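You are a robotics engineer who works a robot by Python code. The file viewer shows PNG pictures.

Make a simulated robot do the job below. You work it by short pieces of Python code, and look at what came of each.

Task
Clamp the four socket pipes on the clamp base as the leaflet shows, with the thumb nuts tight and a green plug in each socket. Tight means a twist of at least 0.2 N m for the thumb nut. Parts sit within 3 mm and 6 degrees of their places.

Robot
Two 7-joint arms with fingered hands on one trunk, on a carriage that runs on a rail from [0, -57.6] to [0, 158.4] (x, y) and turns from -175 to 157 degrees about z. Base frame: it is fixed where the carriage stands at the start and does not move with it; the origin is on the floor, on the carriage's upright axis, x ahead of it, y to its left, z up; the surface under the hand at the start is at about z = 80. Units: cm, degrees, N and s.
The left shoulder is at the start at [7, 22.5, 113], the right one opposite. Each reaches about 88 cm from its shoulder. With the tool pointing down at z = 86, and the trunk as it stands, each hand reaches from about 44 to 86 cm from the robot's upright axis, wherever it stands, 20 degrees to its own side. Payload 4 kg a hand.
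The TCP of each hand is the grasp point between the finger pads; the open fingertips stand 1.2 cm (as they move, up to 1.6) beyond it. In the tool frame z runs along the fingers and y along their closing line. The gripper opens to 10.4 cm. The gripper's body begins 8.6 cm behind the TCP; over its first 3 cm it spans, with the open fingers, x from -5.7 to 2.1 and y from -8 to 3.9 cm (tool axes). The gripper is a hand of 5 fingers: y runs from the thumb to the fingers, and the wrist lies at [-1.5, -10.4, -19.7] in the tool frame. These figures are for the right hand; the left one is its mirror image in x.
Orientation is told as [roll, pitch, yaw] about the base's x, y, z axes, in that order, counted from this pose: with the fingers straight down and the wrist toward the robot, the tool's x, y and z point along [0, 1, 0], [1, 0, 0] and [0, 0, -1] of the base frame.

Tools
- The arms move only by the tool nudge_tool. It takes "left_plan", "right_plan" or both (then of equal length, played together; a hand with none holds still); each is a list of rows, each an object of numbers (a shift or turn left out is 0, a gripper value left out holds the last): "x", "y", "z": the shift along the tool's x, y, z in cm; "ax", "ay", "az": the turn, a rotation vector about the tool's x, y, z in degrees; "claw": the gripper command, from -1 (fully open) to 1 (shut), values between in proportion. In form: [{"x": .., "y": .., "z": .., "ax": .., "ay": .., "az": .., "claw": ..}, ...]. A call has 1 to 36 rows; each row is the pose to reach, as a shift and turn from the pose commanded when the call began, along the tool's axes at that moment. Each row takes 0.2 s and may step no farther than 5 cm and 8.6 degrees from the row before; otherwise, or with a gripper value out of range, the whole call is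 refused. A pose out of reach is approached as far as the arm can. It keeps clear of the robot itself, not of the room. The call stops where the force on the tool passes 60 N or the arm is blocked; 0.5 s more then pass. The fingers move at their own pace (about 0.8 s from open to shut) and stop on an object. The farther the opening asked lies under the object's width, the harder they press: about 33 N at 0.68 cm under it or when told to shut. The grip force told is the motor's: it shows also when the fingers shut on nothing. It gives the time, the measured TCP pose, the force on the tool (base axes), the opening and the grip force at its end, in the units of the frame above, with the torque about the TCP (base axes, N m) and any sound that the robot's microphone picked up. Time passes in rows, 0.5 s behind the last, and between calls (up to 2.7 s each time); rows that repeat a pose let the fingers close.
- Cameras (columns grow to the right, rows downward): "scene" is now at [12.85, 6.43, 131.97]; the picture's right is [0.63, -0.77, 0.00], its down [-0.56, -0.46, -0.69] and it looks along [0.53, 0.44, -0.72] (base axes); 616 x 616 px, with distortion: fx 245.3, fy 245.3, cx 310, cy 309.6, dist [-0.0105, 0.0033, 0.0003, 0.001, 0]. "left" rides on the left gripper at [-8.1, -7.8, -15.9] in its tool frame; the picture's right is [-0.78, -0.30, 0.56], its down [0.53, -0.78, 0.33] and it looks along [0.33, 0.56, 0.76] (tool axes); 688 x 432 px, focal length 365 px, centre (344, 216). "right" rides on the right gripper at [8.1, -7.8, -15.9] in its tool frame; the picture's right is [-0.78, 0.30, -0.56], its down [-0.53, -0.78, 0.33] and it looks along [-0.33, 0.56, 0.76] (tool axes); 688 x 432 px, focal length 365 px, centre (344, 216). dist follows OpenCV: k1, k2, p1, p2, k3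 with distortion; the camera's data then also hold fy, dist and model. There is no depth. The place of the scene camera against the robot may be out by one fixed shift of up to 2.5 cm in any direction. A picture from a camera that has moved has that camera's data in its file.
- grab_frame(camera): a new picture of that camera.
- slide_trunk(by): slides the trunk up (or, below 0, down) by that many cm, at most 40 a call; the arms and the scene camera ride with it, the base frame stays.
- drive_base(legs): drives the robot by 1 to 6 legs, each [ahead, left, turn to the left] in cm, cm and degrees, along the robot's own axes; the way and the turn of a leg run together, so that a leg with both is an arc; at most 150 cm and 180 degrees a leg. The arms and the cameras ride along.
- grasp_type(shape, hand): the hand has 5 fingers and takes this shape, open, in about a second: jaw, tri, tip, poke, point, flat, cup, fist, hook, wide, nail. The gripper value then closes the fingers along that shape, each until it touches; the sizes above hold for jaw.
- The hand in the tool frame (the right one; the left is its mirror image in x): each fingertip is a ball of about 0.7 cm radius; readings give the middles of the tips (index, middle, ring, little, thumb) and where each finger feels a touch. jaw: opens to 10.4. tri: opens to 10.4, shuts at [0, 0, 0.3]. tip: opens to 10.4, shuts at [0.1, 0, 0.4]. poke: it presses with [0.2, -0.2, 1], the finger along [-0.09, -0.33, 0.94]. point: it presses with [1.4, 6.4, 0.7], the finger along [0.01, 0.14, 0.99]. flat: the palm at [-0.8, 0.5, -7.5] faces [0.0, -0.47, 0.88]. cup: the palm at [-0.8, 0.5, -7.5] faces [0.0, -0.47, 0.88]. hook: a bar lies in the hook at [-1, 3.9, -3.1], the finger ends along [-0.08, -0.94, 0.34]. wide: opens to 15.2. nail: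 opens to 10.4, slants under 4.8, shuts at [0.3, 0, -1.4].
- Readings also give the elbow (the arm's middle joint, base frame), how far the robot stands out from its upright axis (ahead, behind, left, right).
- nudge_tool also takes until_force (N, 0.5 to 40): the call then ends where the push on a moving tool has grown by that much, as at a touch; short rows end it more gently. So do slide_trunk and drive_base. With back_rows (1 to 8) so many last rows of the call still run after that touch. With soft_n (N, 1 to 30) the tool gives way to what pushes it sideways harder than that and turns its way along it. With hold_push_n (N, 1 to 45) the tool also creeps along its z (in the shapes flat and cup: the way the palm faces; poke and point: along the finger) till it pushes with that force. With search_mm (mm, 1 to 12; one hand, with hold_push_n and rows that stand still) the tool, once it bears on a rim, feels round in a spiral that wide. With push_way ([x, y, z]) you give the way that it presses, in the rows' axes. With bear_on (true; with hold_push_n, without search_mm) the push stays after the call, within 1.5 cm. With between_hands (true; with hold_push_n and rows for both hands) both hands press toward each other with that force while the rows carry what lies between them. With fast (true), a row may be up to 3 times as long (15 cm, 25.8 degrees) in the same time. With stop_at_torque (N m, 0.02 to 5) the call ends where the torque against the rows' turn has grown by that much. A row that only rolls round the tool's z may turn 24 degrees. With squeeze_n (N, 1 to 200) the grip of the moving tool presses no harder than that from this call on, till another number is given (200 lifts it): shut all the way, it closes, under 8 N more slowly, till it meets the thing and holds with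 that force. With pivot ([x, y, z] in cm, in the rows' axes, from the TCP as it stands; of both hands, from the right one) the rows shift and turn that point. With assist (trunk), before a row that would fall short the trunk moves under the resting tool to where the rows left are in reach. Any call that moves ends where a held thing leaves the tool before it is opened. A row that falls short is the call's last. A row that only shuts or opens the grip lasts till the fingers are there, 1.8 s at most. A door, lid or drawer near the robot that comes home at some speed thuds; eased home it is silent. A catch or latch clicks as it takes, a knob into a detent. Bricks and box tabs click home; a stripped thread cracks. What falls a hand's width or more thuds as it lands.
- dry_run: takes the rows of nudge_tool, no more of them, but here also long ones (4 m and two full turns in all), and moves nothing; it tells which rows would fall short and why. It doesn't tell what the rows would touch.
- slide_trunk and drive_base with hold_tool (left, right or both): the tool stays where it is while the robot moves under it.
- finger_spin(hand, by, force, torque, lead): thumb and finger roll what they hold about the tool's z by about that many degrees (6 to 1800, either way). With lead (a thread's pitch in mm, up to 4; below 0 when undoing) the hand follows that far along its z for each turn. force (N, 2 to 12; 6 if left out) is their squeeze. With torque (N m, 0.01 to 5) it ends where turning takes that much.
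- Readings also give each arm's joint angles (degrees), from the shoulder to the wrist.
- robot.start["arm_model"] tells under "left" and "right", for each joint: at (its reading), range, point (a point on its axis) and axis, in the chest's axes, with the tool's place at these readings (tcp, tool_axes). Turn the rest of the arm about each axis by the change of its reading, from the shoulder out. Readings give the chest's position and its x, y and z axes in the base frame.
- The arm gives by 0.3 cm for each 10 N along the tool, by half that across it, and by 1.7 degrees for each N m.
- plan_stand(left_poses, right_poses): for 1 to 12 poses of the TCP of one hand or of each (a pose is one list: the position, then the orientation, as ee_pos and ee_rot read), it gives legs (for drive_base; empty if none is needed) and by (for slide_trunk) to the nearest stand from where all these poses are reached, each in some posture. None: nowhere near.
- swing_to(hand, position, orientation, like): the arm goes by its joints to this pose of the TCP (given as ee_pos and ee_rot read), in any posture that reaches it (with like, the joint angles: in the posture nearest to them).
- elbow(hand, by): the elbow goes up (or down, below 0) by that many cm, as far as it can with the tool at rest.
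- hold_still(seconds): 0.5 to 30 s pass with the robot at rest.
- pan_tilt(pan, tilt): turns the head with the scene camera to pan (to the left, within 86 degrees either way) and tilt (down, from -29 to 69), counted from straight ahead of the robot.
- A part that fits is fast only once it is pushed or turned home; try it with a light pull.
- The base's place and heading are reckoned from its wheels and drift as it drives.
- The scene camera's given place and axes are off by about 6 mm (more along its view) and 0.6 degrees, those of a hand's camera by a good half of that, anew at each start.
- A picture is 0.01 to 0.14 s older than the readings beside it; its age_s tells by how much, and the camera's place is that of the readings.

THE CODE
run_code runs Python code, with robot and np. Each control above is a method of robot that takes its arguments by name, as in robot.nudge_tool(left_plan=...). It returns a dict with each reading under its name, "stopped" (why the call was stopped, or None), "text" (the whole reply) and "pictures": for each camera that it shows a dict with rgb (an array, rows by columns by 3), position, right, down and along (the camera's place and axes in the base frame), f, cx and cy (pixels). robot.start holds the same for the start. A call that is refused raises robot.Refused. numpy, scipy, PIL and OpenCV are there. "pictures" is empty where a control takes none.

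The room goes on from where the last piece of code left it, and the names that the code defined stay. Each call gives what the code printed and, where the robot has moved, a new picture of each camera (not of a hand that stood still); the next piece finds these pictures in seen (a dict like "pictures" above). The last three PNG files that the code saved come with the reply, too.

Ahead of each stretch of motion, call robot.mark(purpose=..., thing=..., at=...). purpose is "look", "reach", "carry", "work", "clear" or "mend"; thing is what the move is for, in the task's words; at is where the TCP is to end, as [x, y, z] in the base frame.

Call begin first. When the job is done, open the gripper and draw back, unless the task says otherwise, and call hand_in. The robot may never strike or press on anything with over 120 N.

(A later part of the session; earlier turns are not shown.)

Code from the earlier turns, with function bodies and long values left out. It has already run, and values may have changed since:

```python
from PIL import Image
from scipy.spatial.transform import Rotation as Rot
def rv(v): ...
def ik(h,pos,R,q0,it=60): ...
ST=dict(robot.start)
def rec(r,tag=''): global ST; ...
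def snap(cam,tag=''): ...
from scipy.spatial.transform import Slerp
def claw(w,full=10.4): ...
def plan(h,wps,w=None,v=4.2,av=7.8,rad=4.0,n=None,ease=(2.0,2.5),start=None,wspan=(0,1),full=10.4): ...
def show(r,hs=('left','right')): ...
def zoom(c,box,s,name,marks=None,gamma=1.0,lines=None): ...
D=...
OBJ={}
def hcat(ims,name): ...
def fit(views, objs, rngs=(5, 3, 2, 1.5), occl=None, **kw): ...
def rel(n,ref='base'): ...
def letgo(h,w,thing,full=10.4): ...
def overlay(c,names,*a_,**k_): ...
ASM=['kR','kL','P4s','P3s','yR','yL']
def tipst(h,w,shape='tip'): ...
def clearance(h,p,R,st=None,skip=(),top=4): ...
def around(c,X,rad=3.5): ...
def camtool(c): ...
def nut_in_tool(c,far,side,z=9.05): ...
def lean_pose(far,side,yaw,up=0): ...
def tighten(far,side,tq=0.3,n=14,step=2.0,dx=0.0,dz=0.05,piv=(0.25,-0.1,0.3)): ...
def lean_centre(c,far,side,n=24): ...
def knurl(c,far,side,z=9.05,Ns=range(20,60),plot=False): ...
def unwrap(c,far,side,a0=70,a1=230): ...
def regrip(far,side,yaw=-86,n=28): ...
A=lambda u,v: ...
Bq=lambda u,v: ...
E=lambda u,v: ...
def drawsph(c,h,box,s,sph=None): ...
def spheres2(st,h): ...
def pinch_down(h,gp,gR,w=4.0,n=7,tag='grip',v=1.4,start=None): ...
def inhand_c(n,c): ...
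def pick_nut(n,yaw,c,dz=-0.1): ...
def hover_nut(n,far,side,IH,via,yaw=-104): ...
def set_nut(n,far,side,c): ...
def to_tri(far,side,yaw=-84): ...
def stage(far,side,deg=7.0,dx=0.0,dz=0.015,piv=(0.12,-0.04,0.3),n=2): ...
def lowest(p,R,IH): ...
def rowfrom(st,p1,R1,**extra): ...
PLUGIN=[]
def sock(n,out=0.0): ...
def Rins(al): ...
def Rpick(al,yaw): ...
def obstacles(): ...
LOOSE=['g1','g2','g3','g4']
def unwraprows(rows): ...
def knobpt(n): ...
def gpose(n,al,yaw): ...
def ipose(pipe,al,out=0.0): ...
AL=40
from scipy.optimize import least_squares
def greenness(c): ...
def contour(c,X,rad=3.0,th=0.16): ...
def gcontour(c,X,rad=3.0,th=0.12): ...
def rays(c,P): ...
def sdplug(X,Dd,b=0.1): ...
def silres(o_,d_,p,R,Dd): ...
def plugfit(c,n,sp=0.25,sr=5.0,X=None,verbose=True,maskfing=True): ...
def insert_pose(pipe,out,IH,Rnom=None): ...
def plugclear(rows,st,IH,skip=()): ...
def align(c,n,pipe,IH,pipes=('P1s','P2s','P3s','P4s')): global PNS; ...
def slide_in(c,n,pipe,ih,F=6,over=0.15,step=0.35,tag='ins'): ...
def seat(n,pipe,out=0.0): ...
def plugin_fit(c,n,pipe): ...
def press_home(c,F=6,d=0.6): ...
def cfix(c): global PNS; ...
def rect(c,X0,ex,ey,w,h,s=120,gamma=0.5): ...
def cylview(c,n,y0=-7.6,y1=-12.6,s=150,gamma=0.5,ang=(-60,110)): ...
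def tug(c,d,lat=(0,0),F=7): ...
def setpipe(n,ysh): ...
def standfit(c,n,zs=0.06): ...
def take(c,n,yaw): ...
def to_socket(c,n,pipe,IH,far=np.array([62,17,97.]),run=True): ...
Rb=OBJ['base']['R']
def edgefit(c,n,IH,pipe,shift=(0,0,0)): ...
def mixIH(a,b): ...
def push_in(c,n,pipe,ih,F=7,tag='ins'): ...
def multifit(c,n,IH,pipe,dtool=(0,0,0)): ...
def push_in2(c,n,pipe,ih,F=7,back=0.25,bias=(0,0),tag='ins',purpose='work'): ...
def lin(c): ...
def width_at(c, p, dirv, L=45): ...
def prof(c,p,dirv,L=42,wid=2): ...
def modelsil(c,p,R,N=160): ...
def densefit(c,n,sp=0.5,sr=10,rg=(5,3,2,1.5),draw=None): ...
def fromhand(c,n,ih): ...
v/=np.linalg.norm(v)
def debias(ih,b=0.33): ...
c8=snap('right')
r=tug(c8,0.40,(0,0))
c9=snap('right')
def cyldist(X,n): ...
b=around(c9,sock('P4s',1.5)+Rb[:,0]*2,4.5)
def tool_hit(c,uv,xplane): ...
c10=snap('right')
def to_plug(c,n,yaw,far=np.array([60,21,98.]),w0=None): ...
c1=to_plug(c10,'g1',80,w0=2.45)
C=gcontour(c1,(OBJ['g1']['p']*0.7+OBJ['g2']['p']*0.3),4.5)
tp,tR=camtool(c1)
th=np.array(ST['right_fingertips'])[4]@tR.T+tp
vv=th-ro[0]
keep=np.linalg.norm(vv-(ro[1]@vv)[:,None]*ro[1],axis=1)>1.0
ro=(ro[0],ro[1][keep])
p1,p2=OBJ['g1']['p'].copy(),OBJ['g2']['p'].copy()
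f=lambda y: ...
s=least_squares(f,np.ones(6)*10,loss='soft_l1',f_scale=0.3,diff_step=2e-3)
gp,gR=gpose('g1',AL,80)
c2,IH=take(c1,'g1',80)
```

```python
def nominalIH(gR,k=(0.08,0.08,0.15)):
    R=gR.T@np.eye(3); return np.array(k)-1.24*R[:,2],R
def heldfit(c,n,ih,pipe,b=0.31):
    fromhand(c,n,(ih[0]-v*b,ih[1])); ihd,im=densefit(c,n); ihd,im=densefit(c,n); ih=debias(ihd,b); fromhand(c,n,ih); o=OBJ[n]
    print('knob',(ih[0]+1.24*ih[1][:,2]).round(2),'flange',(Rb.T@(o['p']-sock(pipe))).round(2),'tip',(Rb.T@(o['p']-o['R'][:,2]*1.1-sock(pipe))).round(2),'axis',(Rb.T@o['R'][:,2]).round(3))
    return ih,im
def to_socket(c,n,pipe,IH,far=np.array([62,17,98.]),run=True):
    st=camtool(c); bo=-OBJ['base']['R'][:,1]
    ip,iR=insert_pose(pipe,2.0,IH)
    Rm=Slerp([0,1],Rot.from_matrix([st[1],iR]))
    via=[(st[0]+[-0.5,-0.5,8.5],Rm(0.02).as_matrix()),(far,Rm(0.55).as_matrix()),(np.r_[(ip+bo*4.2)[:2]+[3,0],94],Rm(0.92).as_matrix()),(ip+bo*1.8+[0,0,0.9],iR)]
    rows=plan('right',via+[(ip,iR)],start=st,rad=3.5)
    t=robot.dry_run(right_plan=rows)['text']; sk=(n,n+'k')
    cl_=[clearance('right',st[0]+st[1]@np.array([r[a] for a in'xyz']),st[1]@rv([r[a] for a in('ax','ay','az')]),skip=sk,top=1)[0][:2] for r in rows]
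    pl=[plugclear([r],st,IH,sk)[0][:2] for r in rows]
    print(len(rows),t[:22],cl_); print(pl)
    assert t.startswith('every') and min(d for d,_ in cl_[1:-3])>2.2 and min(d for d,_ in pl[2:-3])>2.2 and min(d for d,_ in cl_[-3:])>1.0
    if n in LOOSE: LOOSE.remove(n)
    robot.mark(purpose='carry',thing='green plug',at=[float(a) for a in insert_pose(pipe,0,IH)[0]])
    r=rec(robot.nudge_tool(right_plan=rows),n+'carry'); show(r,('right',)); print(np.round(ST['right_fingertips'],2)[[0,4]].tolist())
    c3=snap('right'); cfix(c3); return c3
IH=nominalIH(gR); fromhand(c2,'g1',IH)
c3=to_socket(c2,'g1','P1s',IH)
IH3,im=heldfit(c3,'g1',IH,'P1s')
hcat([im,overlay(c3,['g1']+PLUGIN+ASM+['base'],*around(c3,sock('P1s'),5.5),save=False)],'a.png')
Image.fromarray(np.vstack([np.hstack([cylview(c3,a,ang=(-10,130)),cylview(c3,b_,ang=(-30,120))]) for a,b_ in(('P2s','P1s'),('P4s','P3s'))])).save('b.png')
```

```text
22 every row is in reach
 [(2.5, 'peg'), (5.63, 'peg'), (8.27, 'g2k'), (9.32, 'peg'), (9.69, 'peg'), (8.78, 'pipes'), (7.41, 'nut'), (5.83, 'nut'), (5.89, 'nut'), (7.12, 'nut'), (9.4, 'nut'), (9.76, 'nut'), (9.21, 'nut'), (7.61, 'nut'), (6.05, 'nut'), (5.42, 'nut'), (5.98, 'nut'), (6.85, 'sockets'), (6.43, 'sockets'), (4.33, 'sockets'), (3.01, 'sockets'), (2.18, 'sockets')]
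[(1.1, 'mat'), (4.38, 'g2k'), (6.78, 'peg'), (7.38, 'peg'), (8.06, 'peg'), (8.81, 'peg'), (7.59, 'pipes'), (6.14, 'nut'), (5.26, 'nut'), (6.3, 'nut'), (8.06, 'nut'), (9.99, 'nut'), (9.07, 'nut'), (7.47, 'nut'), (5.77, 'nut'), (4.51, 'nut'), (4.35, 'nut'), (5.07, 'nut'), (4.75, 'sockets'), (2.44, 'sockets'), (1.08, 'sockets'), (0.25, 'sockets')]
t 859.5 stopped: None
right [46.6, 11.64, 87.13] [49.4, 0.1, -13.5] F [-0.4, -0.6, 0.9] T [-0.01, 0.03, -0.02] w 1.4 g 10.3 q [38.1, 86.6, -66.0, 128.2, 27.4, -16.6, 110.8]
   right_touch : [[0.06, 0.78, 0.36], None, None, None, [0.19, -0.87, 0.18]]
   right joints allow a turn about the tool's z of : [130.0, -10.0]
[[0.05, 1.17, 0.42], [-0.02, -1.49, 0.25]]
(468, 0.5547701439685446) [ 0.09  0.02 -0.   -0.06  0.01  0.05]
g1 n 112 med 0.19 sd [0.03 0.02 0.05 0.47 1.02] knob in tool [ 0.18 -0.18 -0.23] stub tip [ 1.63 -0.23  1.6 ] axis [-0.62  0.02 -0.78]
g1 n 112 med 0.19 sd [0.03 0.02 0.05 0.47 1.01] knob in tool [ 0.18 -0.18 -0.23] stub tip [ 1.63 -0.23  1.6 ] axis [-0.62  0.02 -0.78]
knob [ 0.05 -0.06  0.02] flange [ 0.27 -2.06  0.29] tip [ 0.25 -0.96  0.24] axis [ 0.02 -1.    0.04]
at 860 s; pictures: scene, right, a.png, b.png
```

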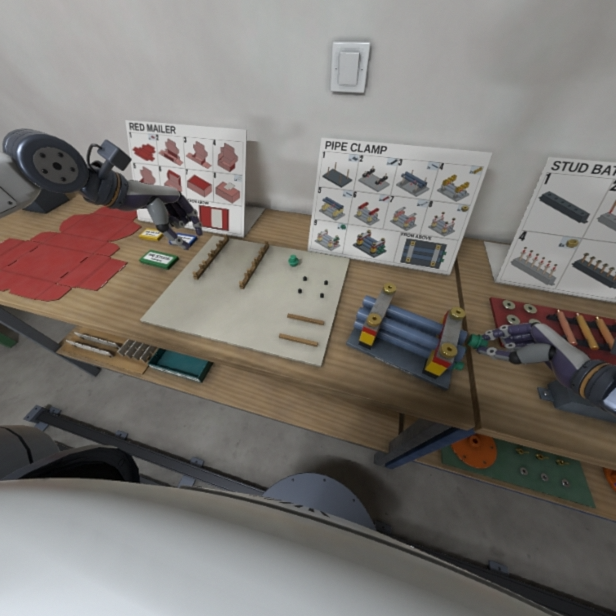

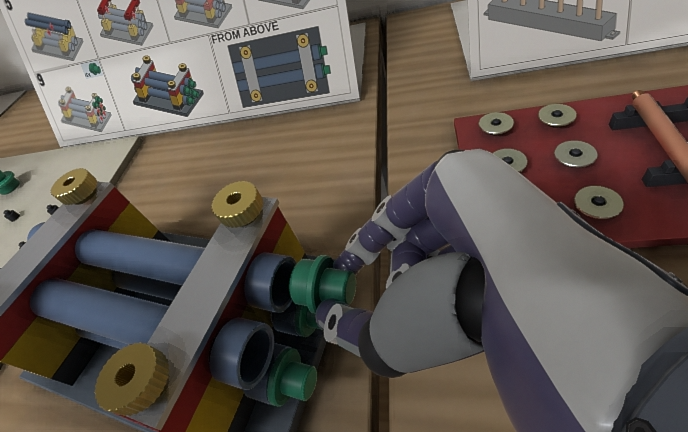

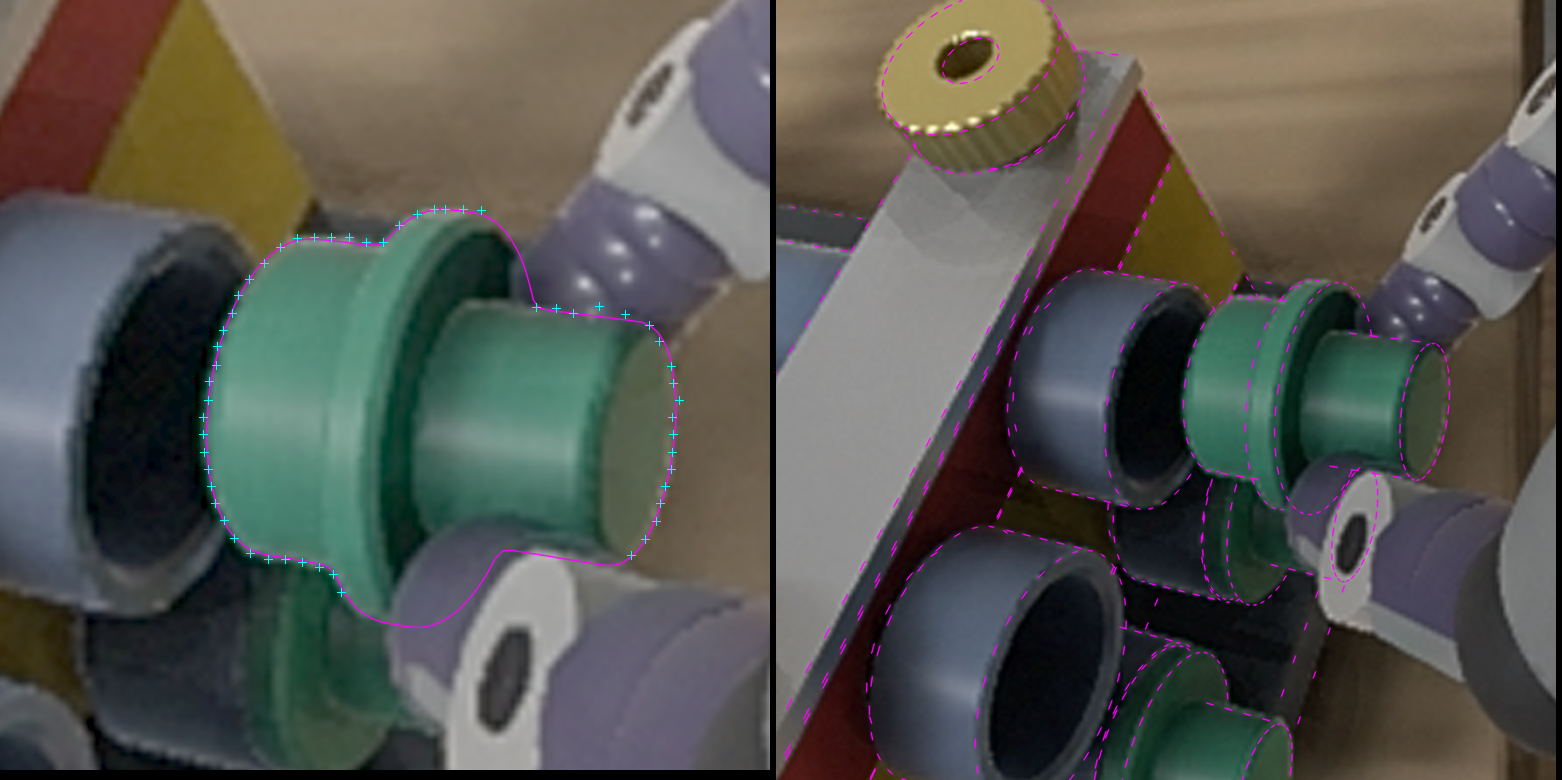

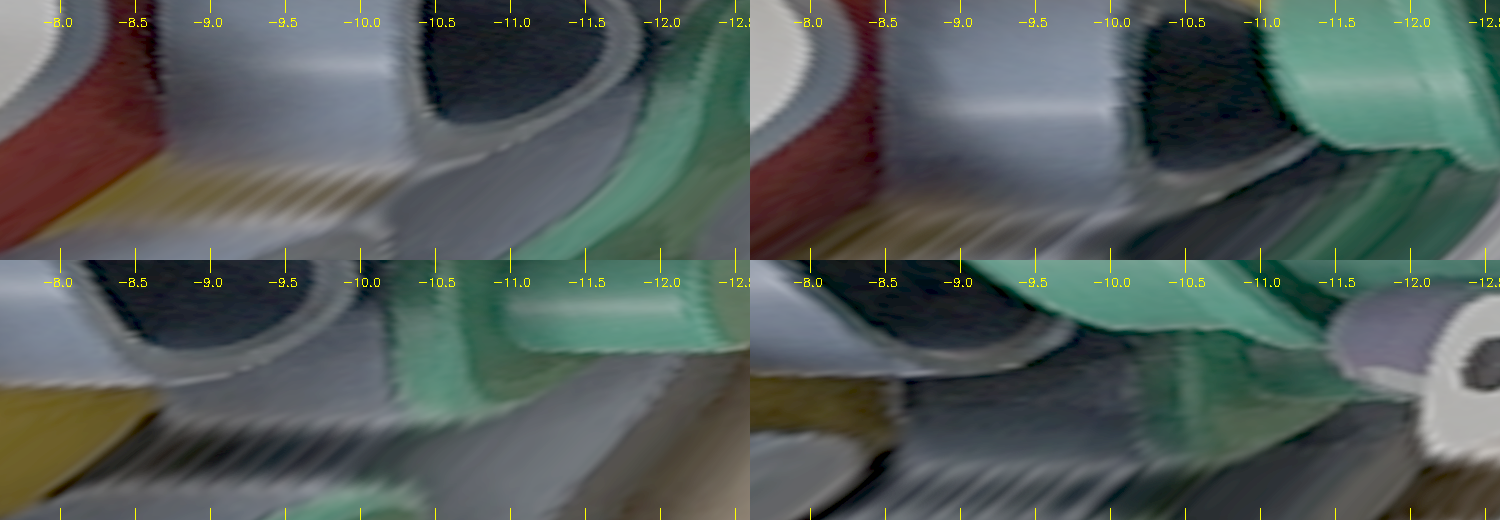

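```python
out=fit([(c3,['P1s','P2s'])],{n:np.array([0.04,0.15,0.02,1e-3,1e-3,1e-3]) for n in('P1s','P2s')},rngs=(3,2,1.5),occl=ASM+['base','g1']+PLUGIN); print(rel('P1s')[0].round(2),rel('P2s')[0].round(2))
r=push_in2(c3,'g1','P1s',IH3,back=-0.2)
c4=snap('right'); cfix(c4); tp,tR=camtool(c4); print('by hand',(Rb.T@(tp+tR@IH3[0]-OBJ['base']['p'])).round(2),np.round(ST['right_fingertips'],2)[[0,4]].tolist())
b=around(c4,sock('P1s',1),3.2)
hcat([np.vstack([cylview(c,'P1s',ang=(-30,120)) for c in(c3,c4)]),zoom(c4,*b,None,gamma=0.55)],'a.png')
```

```text
[ 1.97 -8.5   5.47] [-2.03 -8.67  5.46]
15 rows t 863.0 stopped: stopped in row 15 (right hand): the force on the tool changed by as much as was asked; the commanded pose now lies on the row's line, as far along as the tool got
right [46.9, 13.88, 86.73] [51.6, 0.2, -15.0] F [-0.3, -1.9, -0.1] T [0.0, -0.01, 0.0] w 1.39 g 9.6 q [35.2, 82.8, -64.1, 129.3, 16.5, -20.3, 121.8]
   right_touch : [[0.26, 0.91, 0.38], None, None, None, [-0.02, -1.01, 0.26]]
   right joints allow a turn about the tool's z of : [120.0, -10.0]
   heard : snap
   stopped in row 15 (right hand) : the force on the tool changed by as much as was asked; the commanded pose now lies on the row's line, as far along as the tool got
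F in base axes [ 0.2 -1.9 -0.1]
(411, 0.45149854007818) [ 0.03  0.02 -0.01  0.11  0.   -0.01]
by hand [ 2.06 -9.87  5.43] [[0.05, 1.17, 0.42], [-0.07, -1.5, 0.26]]
at 863 s; pictures: scene, right, a.png
```

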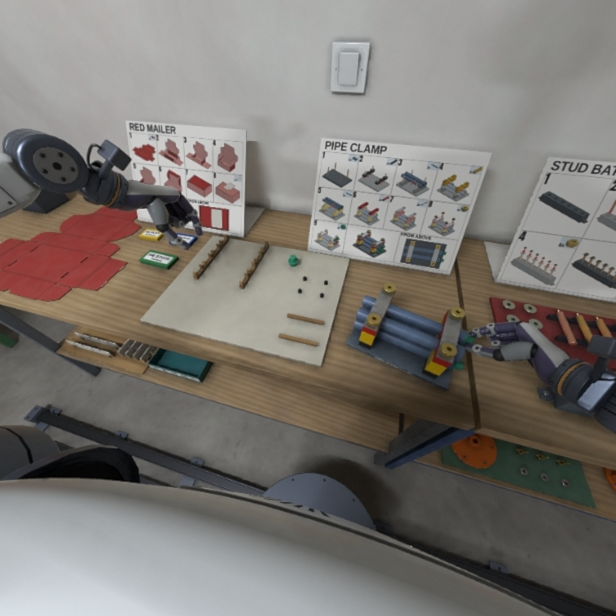

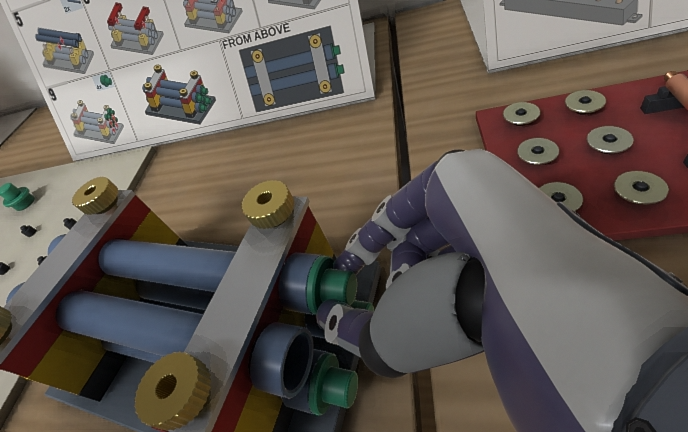

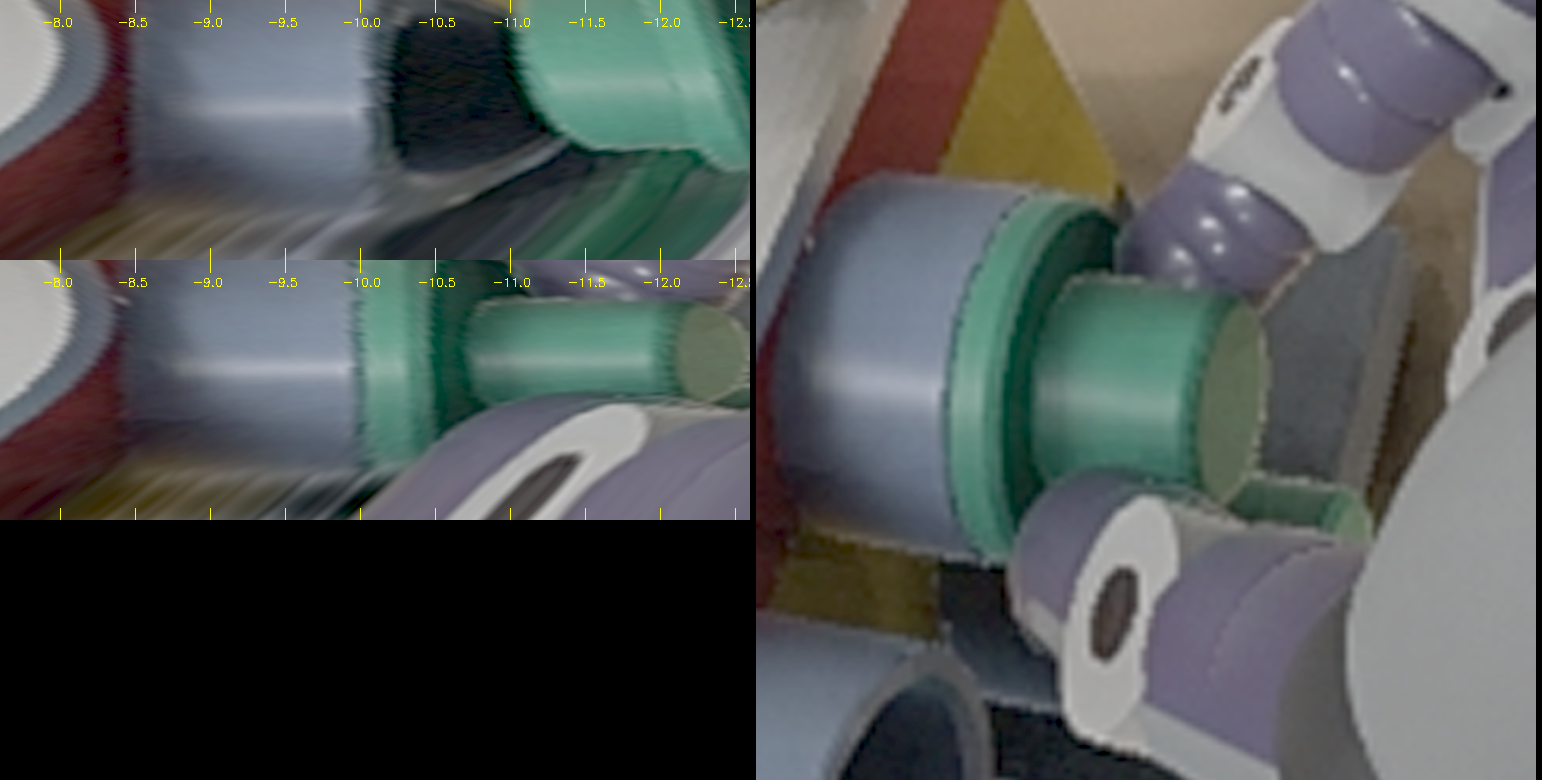

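```python
PLUGIN.append('g1'); seat('g1','P1s')
r=tug(c4,0.32,(0,0))
c5=snap('right'); cfix(c5); print((Rb.T@(camtool(c5)[0]-camtool(c4)[0])).round(2))
Image.fromarray(np.vstack([np.hstack([cylview(c,'P1s',ang=(-30,120)),cylview(c,'P4s',ang=(-10,130))]) for c in(c3,c4,c5)])).save('a.png')
```

```text
t 863.9 stopped: None
right [46.85, 13.84, 86.79] [51.7, 0.1, -15.0] F [0.7, -0.1, -0.2] T [-0.03, 0.04, 0.02] w 1.39 g 10.0 q [35.0, 83.1, -64.0, 129.3, 16.2, -19.7, 122.1]
   right_touch : [[0.19, 0.95, 0.36], None, None, None, [0.11, -0.91, 0.24]]
   right joints allow a turn about the tool's z of : [130.0, -10.0]
F in base axes [ 0.7  0.1 -0.2]
(431, 0.44649962162390255) [ 0.14  0.06 -0.08  0.06 -0.02 -0.02]
[-0.06 -0.08  0.03]
at 864 s; pictures: scene, a.png
```

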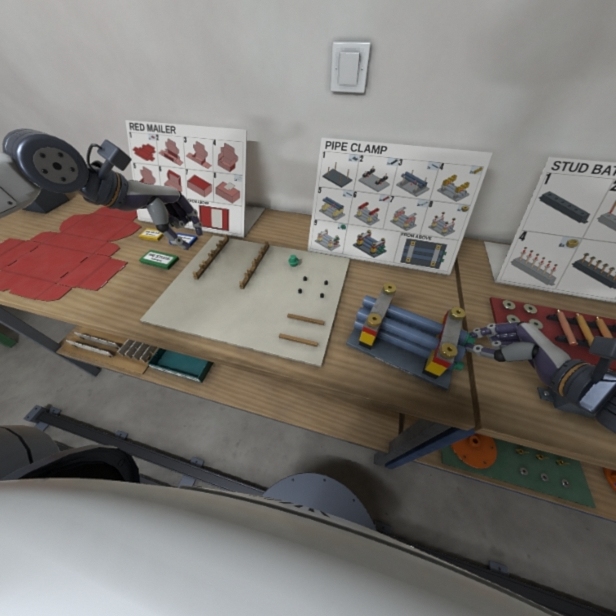

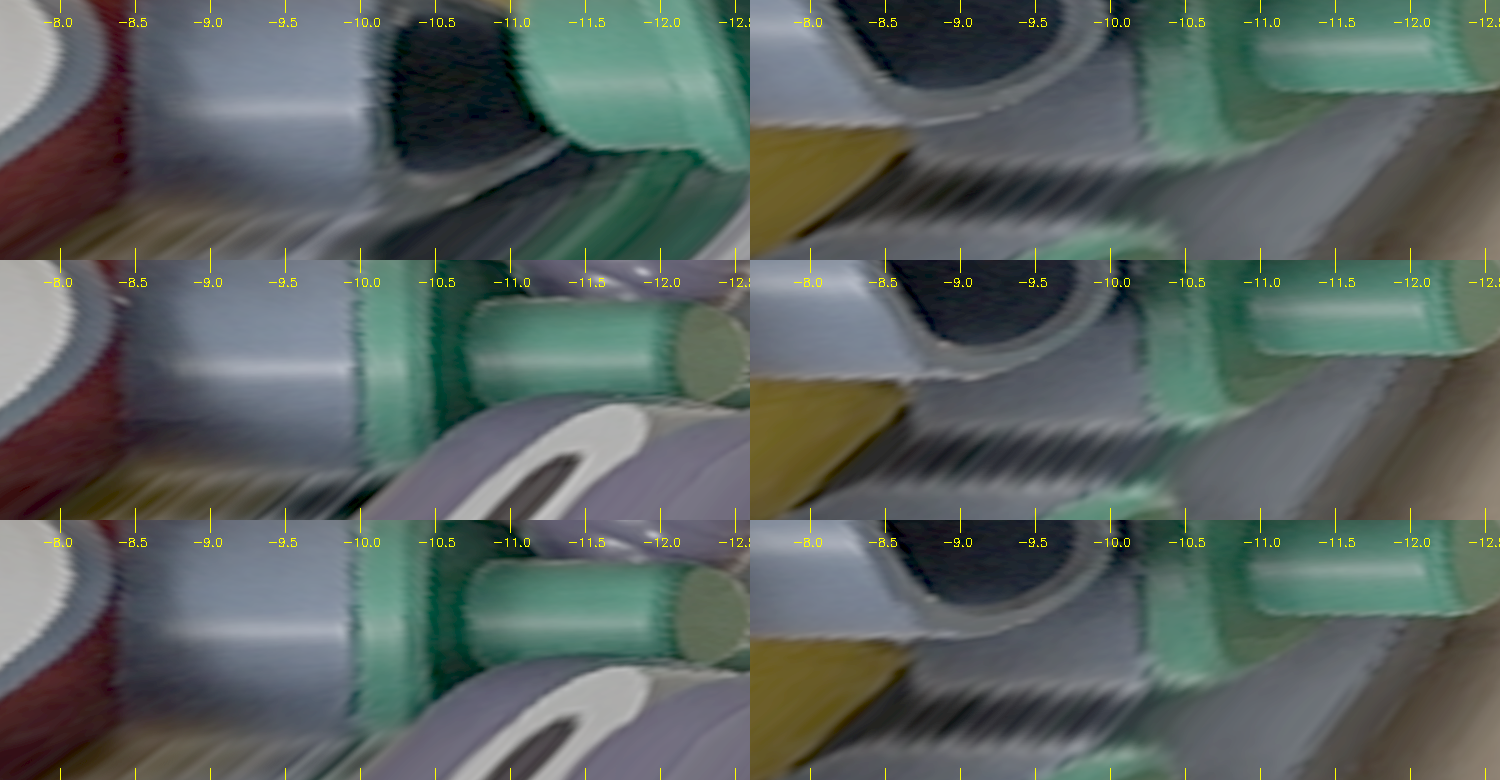

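```python
r=tug(c5,0.13,(0,0))
c6=snap('right'); cfix(c6); print((Rb.T@(camtool(c6)[0]-camtool(c5)[0])).round(2))
Image.fromarray(np.vstack([np.hstack([cylview(c,'P1s',ang=(-30,120)),cylview(c,'P4s',ang=(-10,130))]) for c in(c5,c6)])).save('a.png')
```

```text
t 864.8 stopped: None
right [46.78, 13.73, 86.89] [51.7, 0.1, -15.0] F [0.0, -0.1, -0.9] T [-0.01, 0.02, 0.02] w 1.39 g 9.7 q [34.9, 83.4, -64.0, 129.3, 16.1, -19.5, 122.2]
   right_touch : [[0.13, 0.84, 0.32], None, None, None, [0.09, -0.99, 0.31]]
   right joints allow a turn about the tool's z of : [130.0, -10.0]
F in base axes [ 0.  -0.1 -0.9]
(432, 0.41900296591563746) [ 0.11  0.07  0.03  0.16  0.02 -0.05]
[ 0.01 -0.19 -0.01]
at 865 s; pictures: scene, a.png
```

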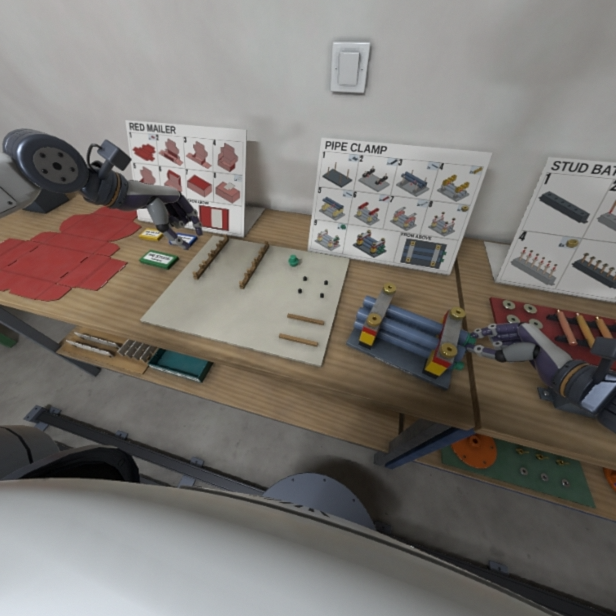

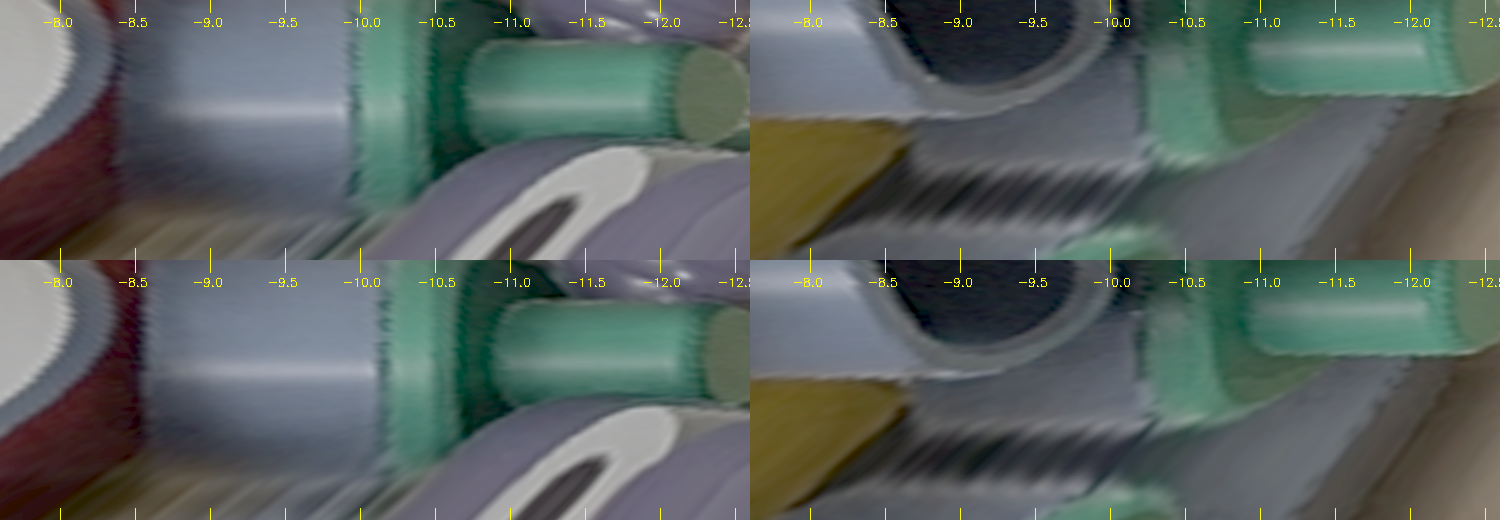

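```python
setpipe('P1s',-8.58); seat('g1','P1s'); setpipe('P4s',-8.63); seat('g3','P4s')
for yaw in (70,80,90,100):
    p,R=gpose('g2',AL,yaw); q,e,m=ik('right',p-np.array(ST['chest position']),R,[73,-5,-92,73,32,-48,4])
    print(yaw,clearance('right',p,R,tipst('right',3.2),skip=('g2','g2k'),top=4),q.round(0),round(e,2),round(m,1))
c1=to_plug(c6,'g2',80,w0=2.6)
standfit(c1,'g2')
Image.fromarray(overlay(c1,['g2'],*around(c1,OBJ['g2']['p'],4.5),save=False)).save('a.png')
```

```text
70 [(1.54, 'mat', [0.0, -2.4, 0.3]), (2.34, 'table', [0.0, -2.4, 0.3]), (2.79, 'peg', [-0.0, -3.2, -2.0]), (3.9, 'rack', [0.6, 4.3, -2.6])] [ 69. -14. -82.  55.  26. -51.  -1.] 0.0 9.4
80 [(1.54, 'mat', [0.0, -2.4, 0.3]), (2.34, 'table', [0.0, -2.4, 0.3]), (2.88, 'peg', [0.1, -3.4, -3.2]), (4.1, 'rack', [0.6, 4.3, -2.6])] [ 68. -10. -81.  58.  35. -44. -15.] 0.0 13.0
90 [(1.54, 'mat', [0.0, -2.4, 0.3]), (2.34, 'table', [0.0, -2.4, 0.3]), (3.05, 'peg', [0.1, -3.4, -3.2]), (4.43, 'rack', [0.6, 4.3, -2.6])] [ 69.  -7. -79.  58.  48. -39. -32.] 0.0 15.5
100 [(1.54, 'mat', [0.0, -2.4, 0.3]), (2.34, 'table', [0.0, -2.4, 0.3]), (3.4, 'peg', [0.1, -3.4, -3.2]), (4.88, 'rack', [0.6, 4.3, -2.6])] [ 69.  -6. -78.  55.  65. -37. -54.] 0.0 16.8
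22 every row is in reach
 [(-0.39, 'g1k'), (0.28, 'g1k'), (2.22, 'g1k'), (4.07, 'g1k'), (6.07, 'nut'), (5.68, 'nut'), (4.64, 'nut'), (4.76, 'nut'), (5.82, 'nut'), (7.24, 'nut'), (8.97, 'nut'), (7.57, 'nut'), (6.43, 'nut'), (6.19, 'nut'), (7.59, 'nut'), (9.66, 'pipes'), (10.57, 'peg'), (10.23, 'peg'), (9.58, 'peg'), (7.29, 'peg'), (5.74, 'mat'), (4.85, 'mat')]
t 870.3 stopped: None
right [64.72, 57.39, 87.03] [-40.0, -0.1, 79.8] F [0.7, 0.0, -0.4] T [0.02, -0.01, 0.0] w 3.22 g 0.0 q [77.7, -8.1, -89.8, 62.9, 41.6, -44.7, -5.4]
   right joints allow a turn about the tool's z of : [60.0, -40.0]
g2 [65.78 57.54 82.01] shift [-0.13  0.01 -0.1 ] med 0.12
at 870 s; pictures: scene, right, a.png
```

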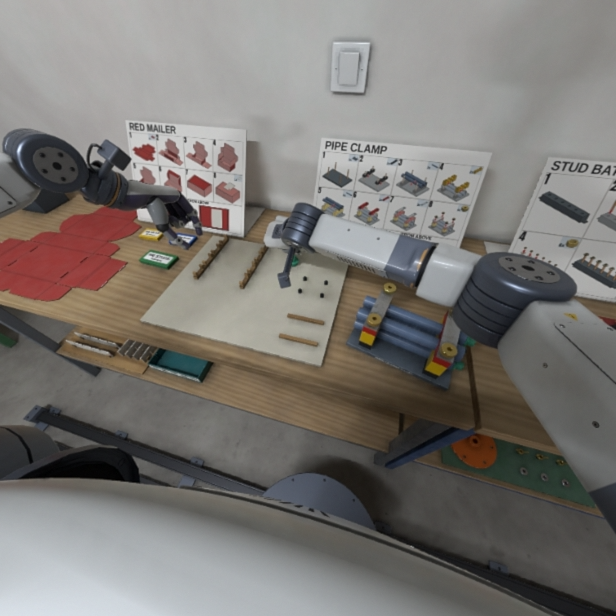

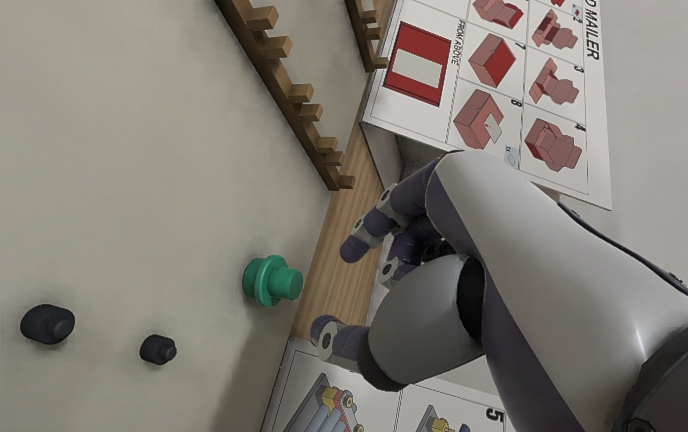

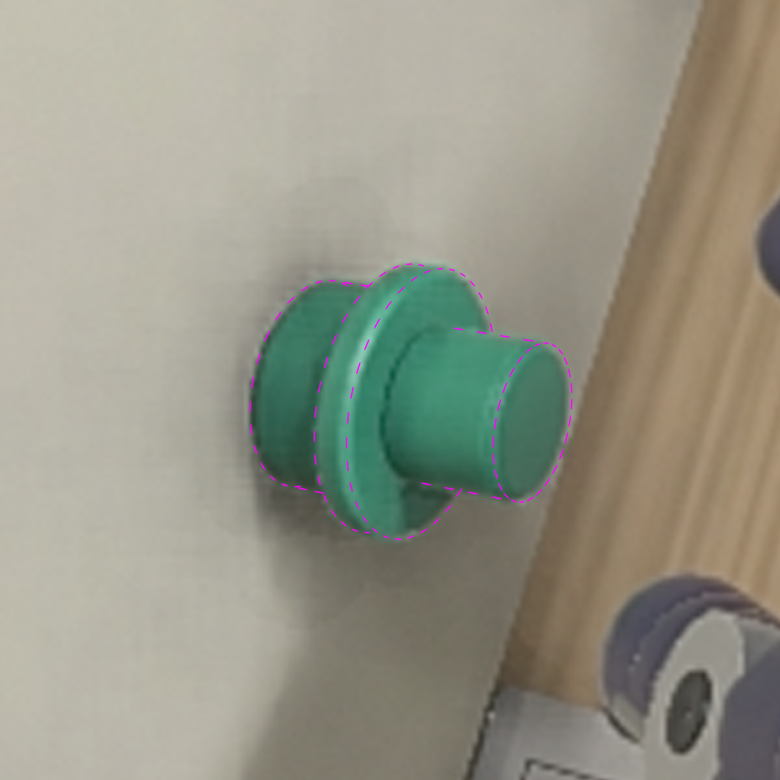

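```python
TP=np.array([0.04,0.22,0.45])
c2,IHf=take(c1,'g2',80)
```

```text
7 rows t 873.2 stopped: None
right [65.74, 57.03, 83.54] [-40.0, 0.3, 80.2] F [0.0, 0.2, -0.5] T [-0.01, -0.01, -0.02] w 1.68 g 10.2 q [74.6, -9.1, -91.0, 58.0, 40.6, -40.5, -7.6]
   left_mean force : [-0.31, 0.09, -0.08]
   right_mean force : [-0.04, -0.05, 0.09]
   right_touch : [[0.24, 0.83, 0.37], None, None, None, [-0.11, -0.93, 0.22]]
   right joints allow a turn about the tool's z of : [60.0, -40.0]
[[0.04, 1.14, 0.32], [-0.86, -0.32, -5.16], [-2.46, -0.76, -6.05], [-3.52, -0.83, -6.73], [0.01, -1.4, 0.28]]
fit g2 [-0.2  -0.39  0.09 -0.94 -2.09] sd [0.05 0.02 0.02 0.58 0.96] n 147 med 0.09
knob pt in tool [0.09 0.03 0.16] axis [-0.61  0.   -0.79]
at 873 s; pictures: scene, right, a.png
```

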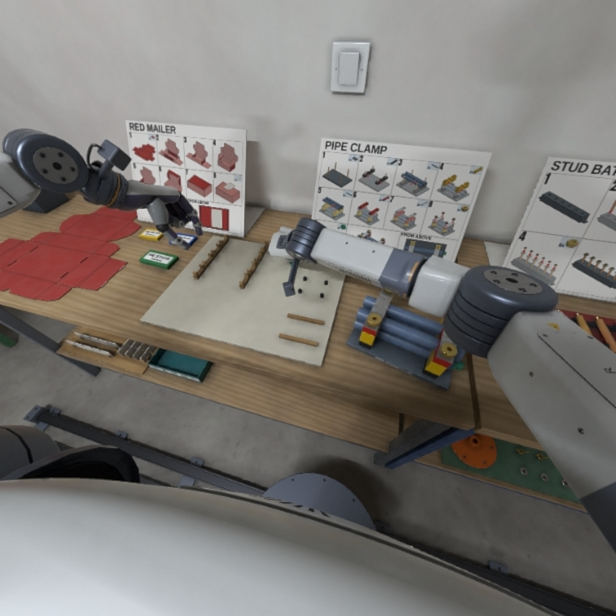

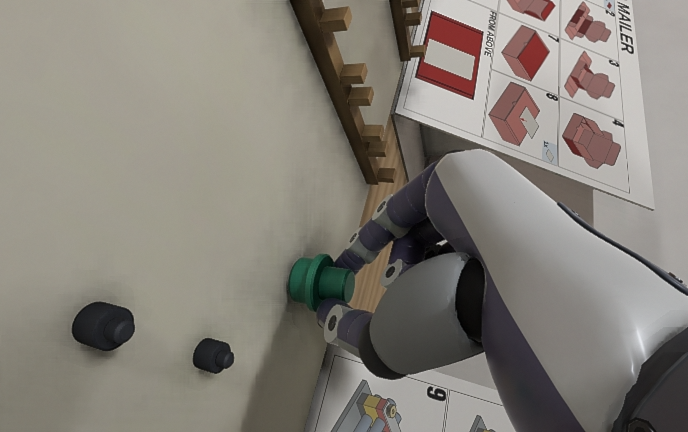

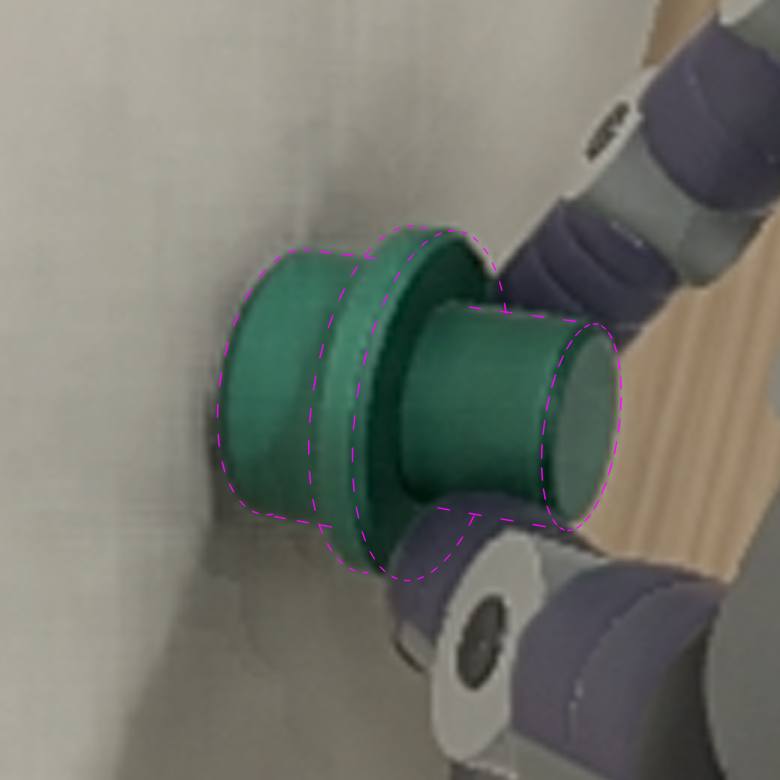

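```python
IH=nominalIH(gpose('g2',AL,80)[1],(0.15,-0.05,-0.05)); fromhand(c2,'g2',IH)
c3=to_socket(c2,'g2','P2s',IH)
out=fit([(c3,['P2s'])],{'P2s':np.array([0.04,0.15,0.02,1e-3,1e-3,1e-3])},rngs=(3,2,1.5),occl=ASM+['base']+PLUGIN); print(rel('P2s')[0].round(2))
IH3,im=heldfit(c3,'g2',IH,'P2s')
hcat([im,overlay(c3,['g2']+PLUGIN+ASM+['base'],*around(c3,sock('P2s'),5.5),save=False)],'a.png')
Image.fromarray(np.vstack([np.hstack([cylview(c3,a,ang=(-10,130)),cylview(c3,b_,ang=(-30,120))]) for a,b_ in(('P2s','P1s'),('P4s','P3s'))])).save('b.png')
```

```text
22 every row is in reach
 [(3.08, 'mat'), (6.71, 'mat'), (9.16, 'peg'), (9.75, 'peg'), (10.03, 'peg'), (10.5, 'pipes'), (8.59, 'nut'), (7.43, 'nut'), (7.4, 'nut'), (8.18, 'nut'), (9.94, 'nut'), (10.08, 'nut'), (9.06, 'nut'), (6.96, 'nut'), (5.23, 'nut'), (5.03, 'nut'), (5.91, 'nut'), (6.42, 'g1k'), (5.69, 'g1k'), (3.23, 'g1k'), (2.16, 'g1k'), (1.43, 'g1k')]
[(1.25, 'mat'), (4.9, 'mat'), (7.58, 'peg'), (8.02, 'peg'), (8.57, 'peg'), (9.22, 'peg'), (9.81, 'pipes'), (7.8, 'nut'), (6.75, 'nut'), (7.35, 'nut'), (8.66, 'nut'), (10.14, 'nut'), (8.79, 'nut'), (6.72, 'nut'), (4.78, 'nut'), (3.83, 'nut'), (4.41, 'nut'), (5.39, 'g1k'), (4.41, 'g1k'), (2.25, 'g1k'), (1.26, 'sockets'), (0.42, 'sockets')]
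t 878.2 stopped: None
right [42.56, 12.92, 86.57] [50.5, -0.1, -13.8] F [0.1, 0.6, 0.2] T [0.01, 0.0, 0.0] w 1.56 g 10.1 q [58.0, 90.5, -92.7, 134.5, -0.2, -17.1, 136.3]
   right_touch : [[0.22, 0.77, 0.32], None, None, None, [0.12, -0.91, 0.18]]
   right joints allow a turn about the tool's z of : [130.0, 0.0]
[[0.04, 1.14, 0.32], [0.01, -1.6, 0.29]]
(613, 0.42916983709585443) [ 0.11  0.06  0.07  0.15  0.02 -0.06]
[-2.05 -8.69  5.46]
g2 n 115 med 0.21 sd [0.03 0.02 0.05 0.43 1.02] knob in tool [ 0.28 -0.16 -0.22] stub tip [ 1.76 -0.15  1.59] axis [-0.63 -0.   -0.78]
g2 n 116 med 0.17 sd [0.03 0.02 0.04 0.41 1.  ] knob in tool [ 0.28 -0.16 -0.22] stub tip [ 1.75 -0.15  1.6 ] axis [-0.63 -0.01 -0.78]
knob [ 0.15 -0.03  0.03] flange [ 0.16 -1.67 -0.25] tip [ 0.17 -0.57 -0.26] axis [-0.01 -1.    0.01]
at 878 s; pictures: scene, right, a.png, b.png
```

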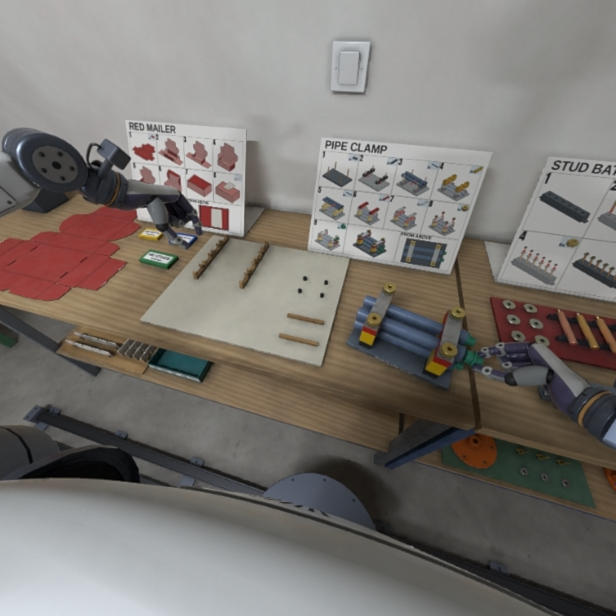

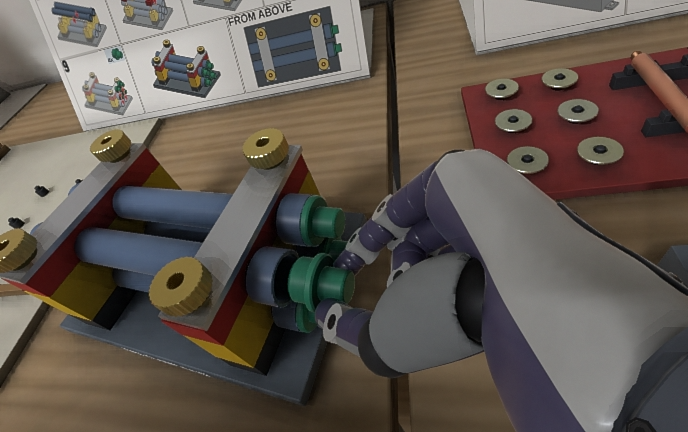

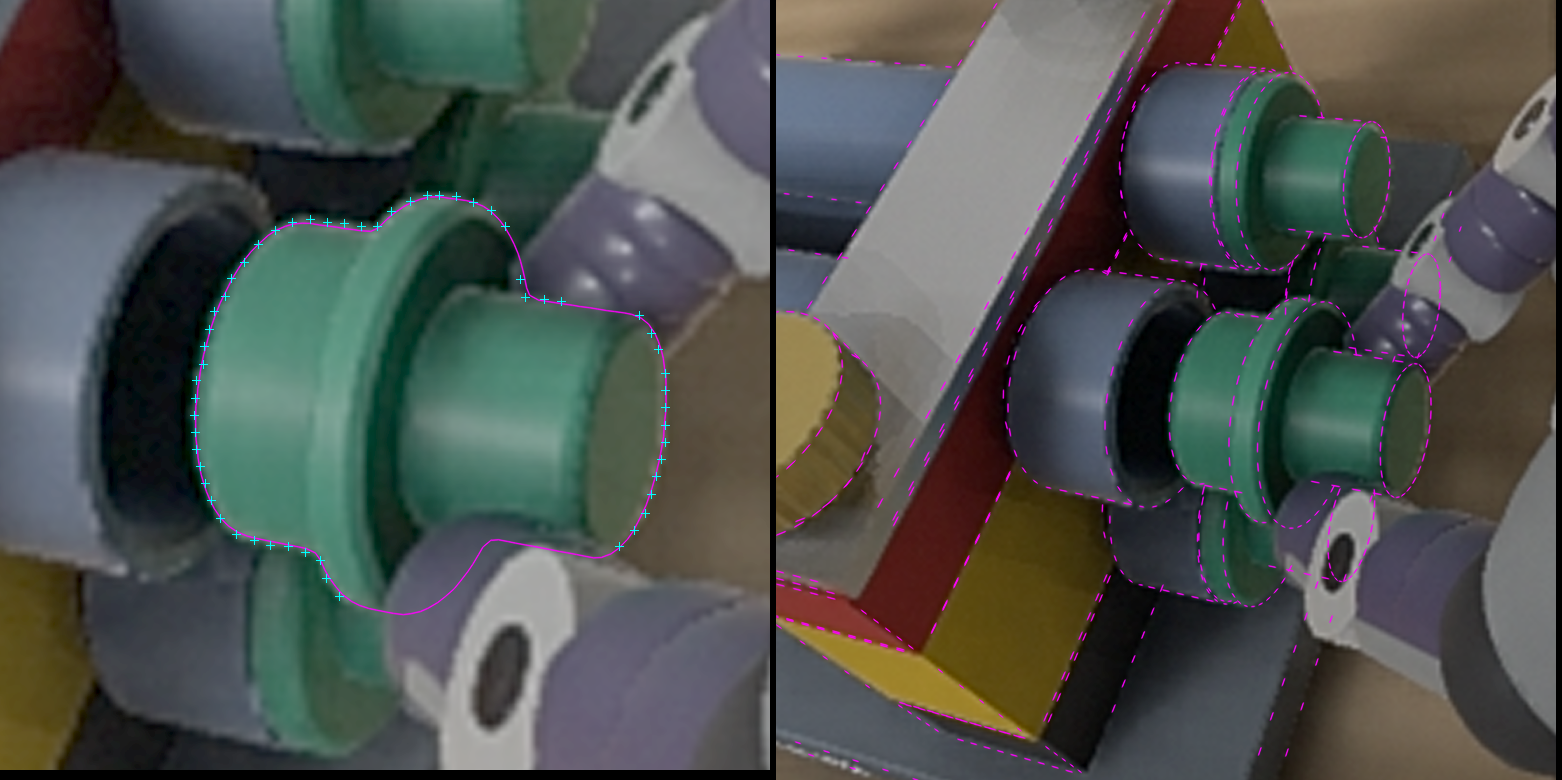

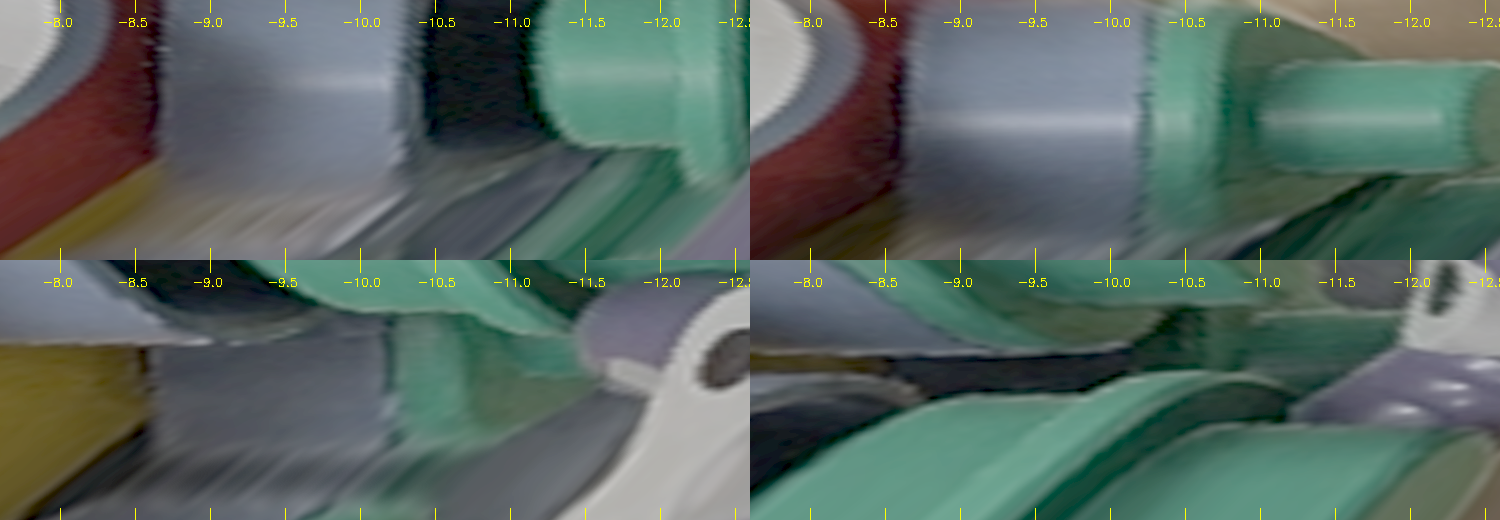

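```python
setpipe('P1s',-8.65); seat('g1','P1s')
def dipgap(tp,tR,nb,J=np.array([0.8,2.26,-0.93])):
    pts=np.array([[J[0]-a,J[1],J[2]] for a in np.linspace(0,1.4,8)]); ring=np.concatenate([pts+[0,0.72*np.cos(a_),0.72*np.sin(a_)] for a_ in np.linspace(0,2*np.pi,36)])
    return round(float(cyldist(tp+ring@tR.T,nb).min()),2)
print('lower pair at full depth',dipgap(*camtool(c8),'g4'))
_,R=insert_pose('P2s',0,IH3,camtool(c3)[1]); print('now at full depth',dipgap(sock('P2s',-0.4)-R@IH3[0],R,'g1',np.array([0.78,2.2,-1.0])))
b=((325,185,405,285),7.8); hcat([zoom(c8,*b,None,gamma=0.55),zoom(c3,*b,None,gamma=0.55)],'a.png')
```

```text
lower pair at full depth 0.16
now at full depth 0.23
at 878 s; pictures: a.png
```

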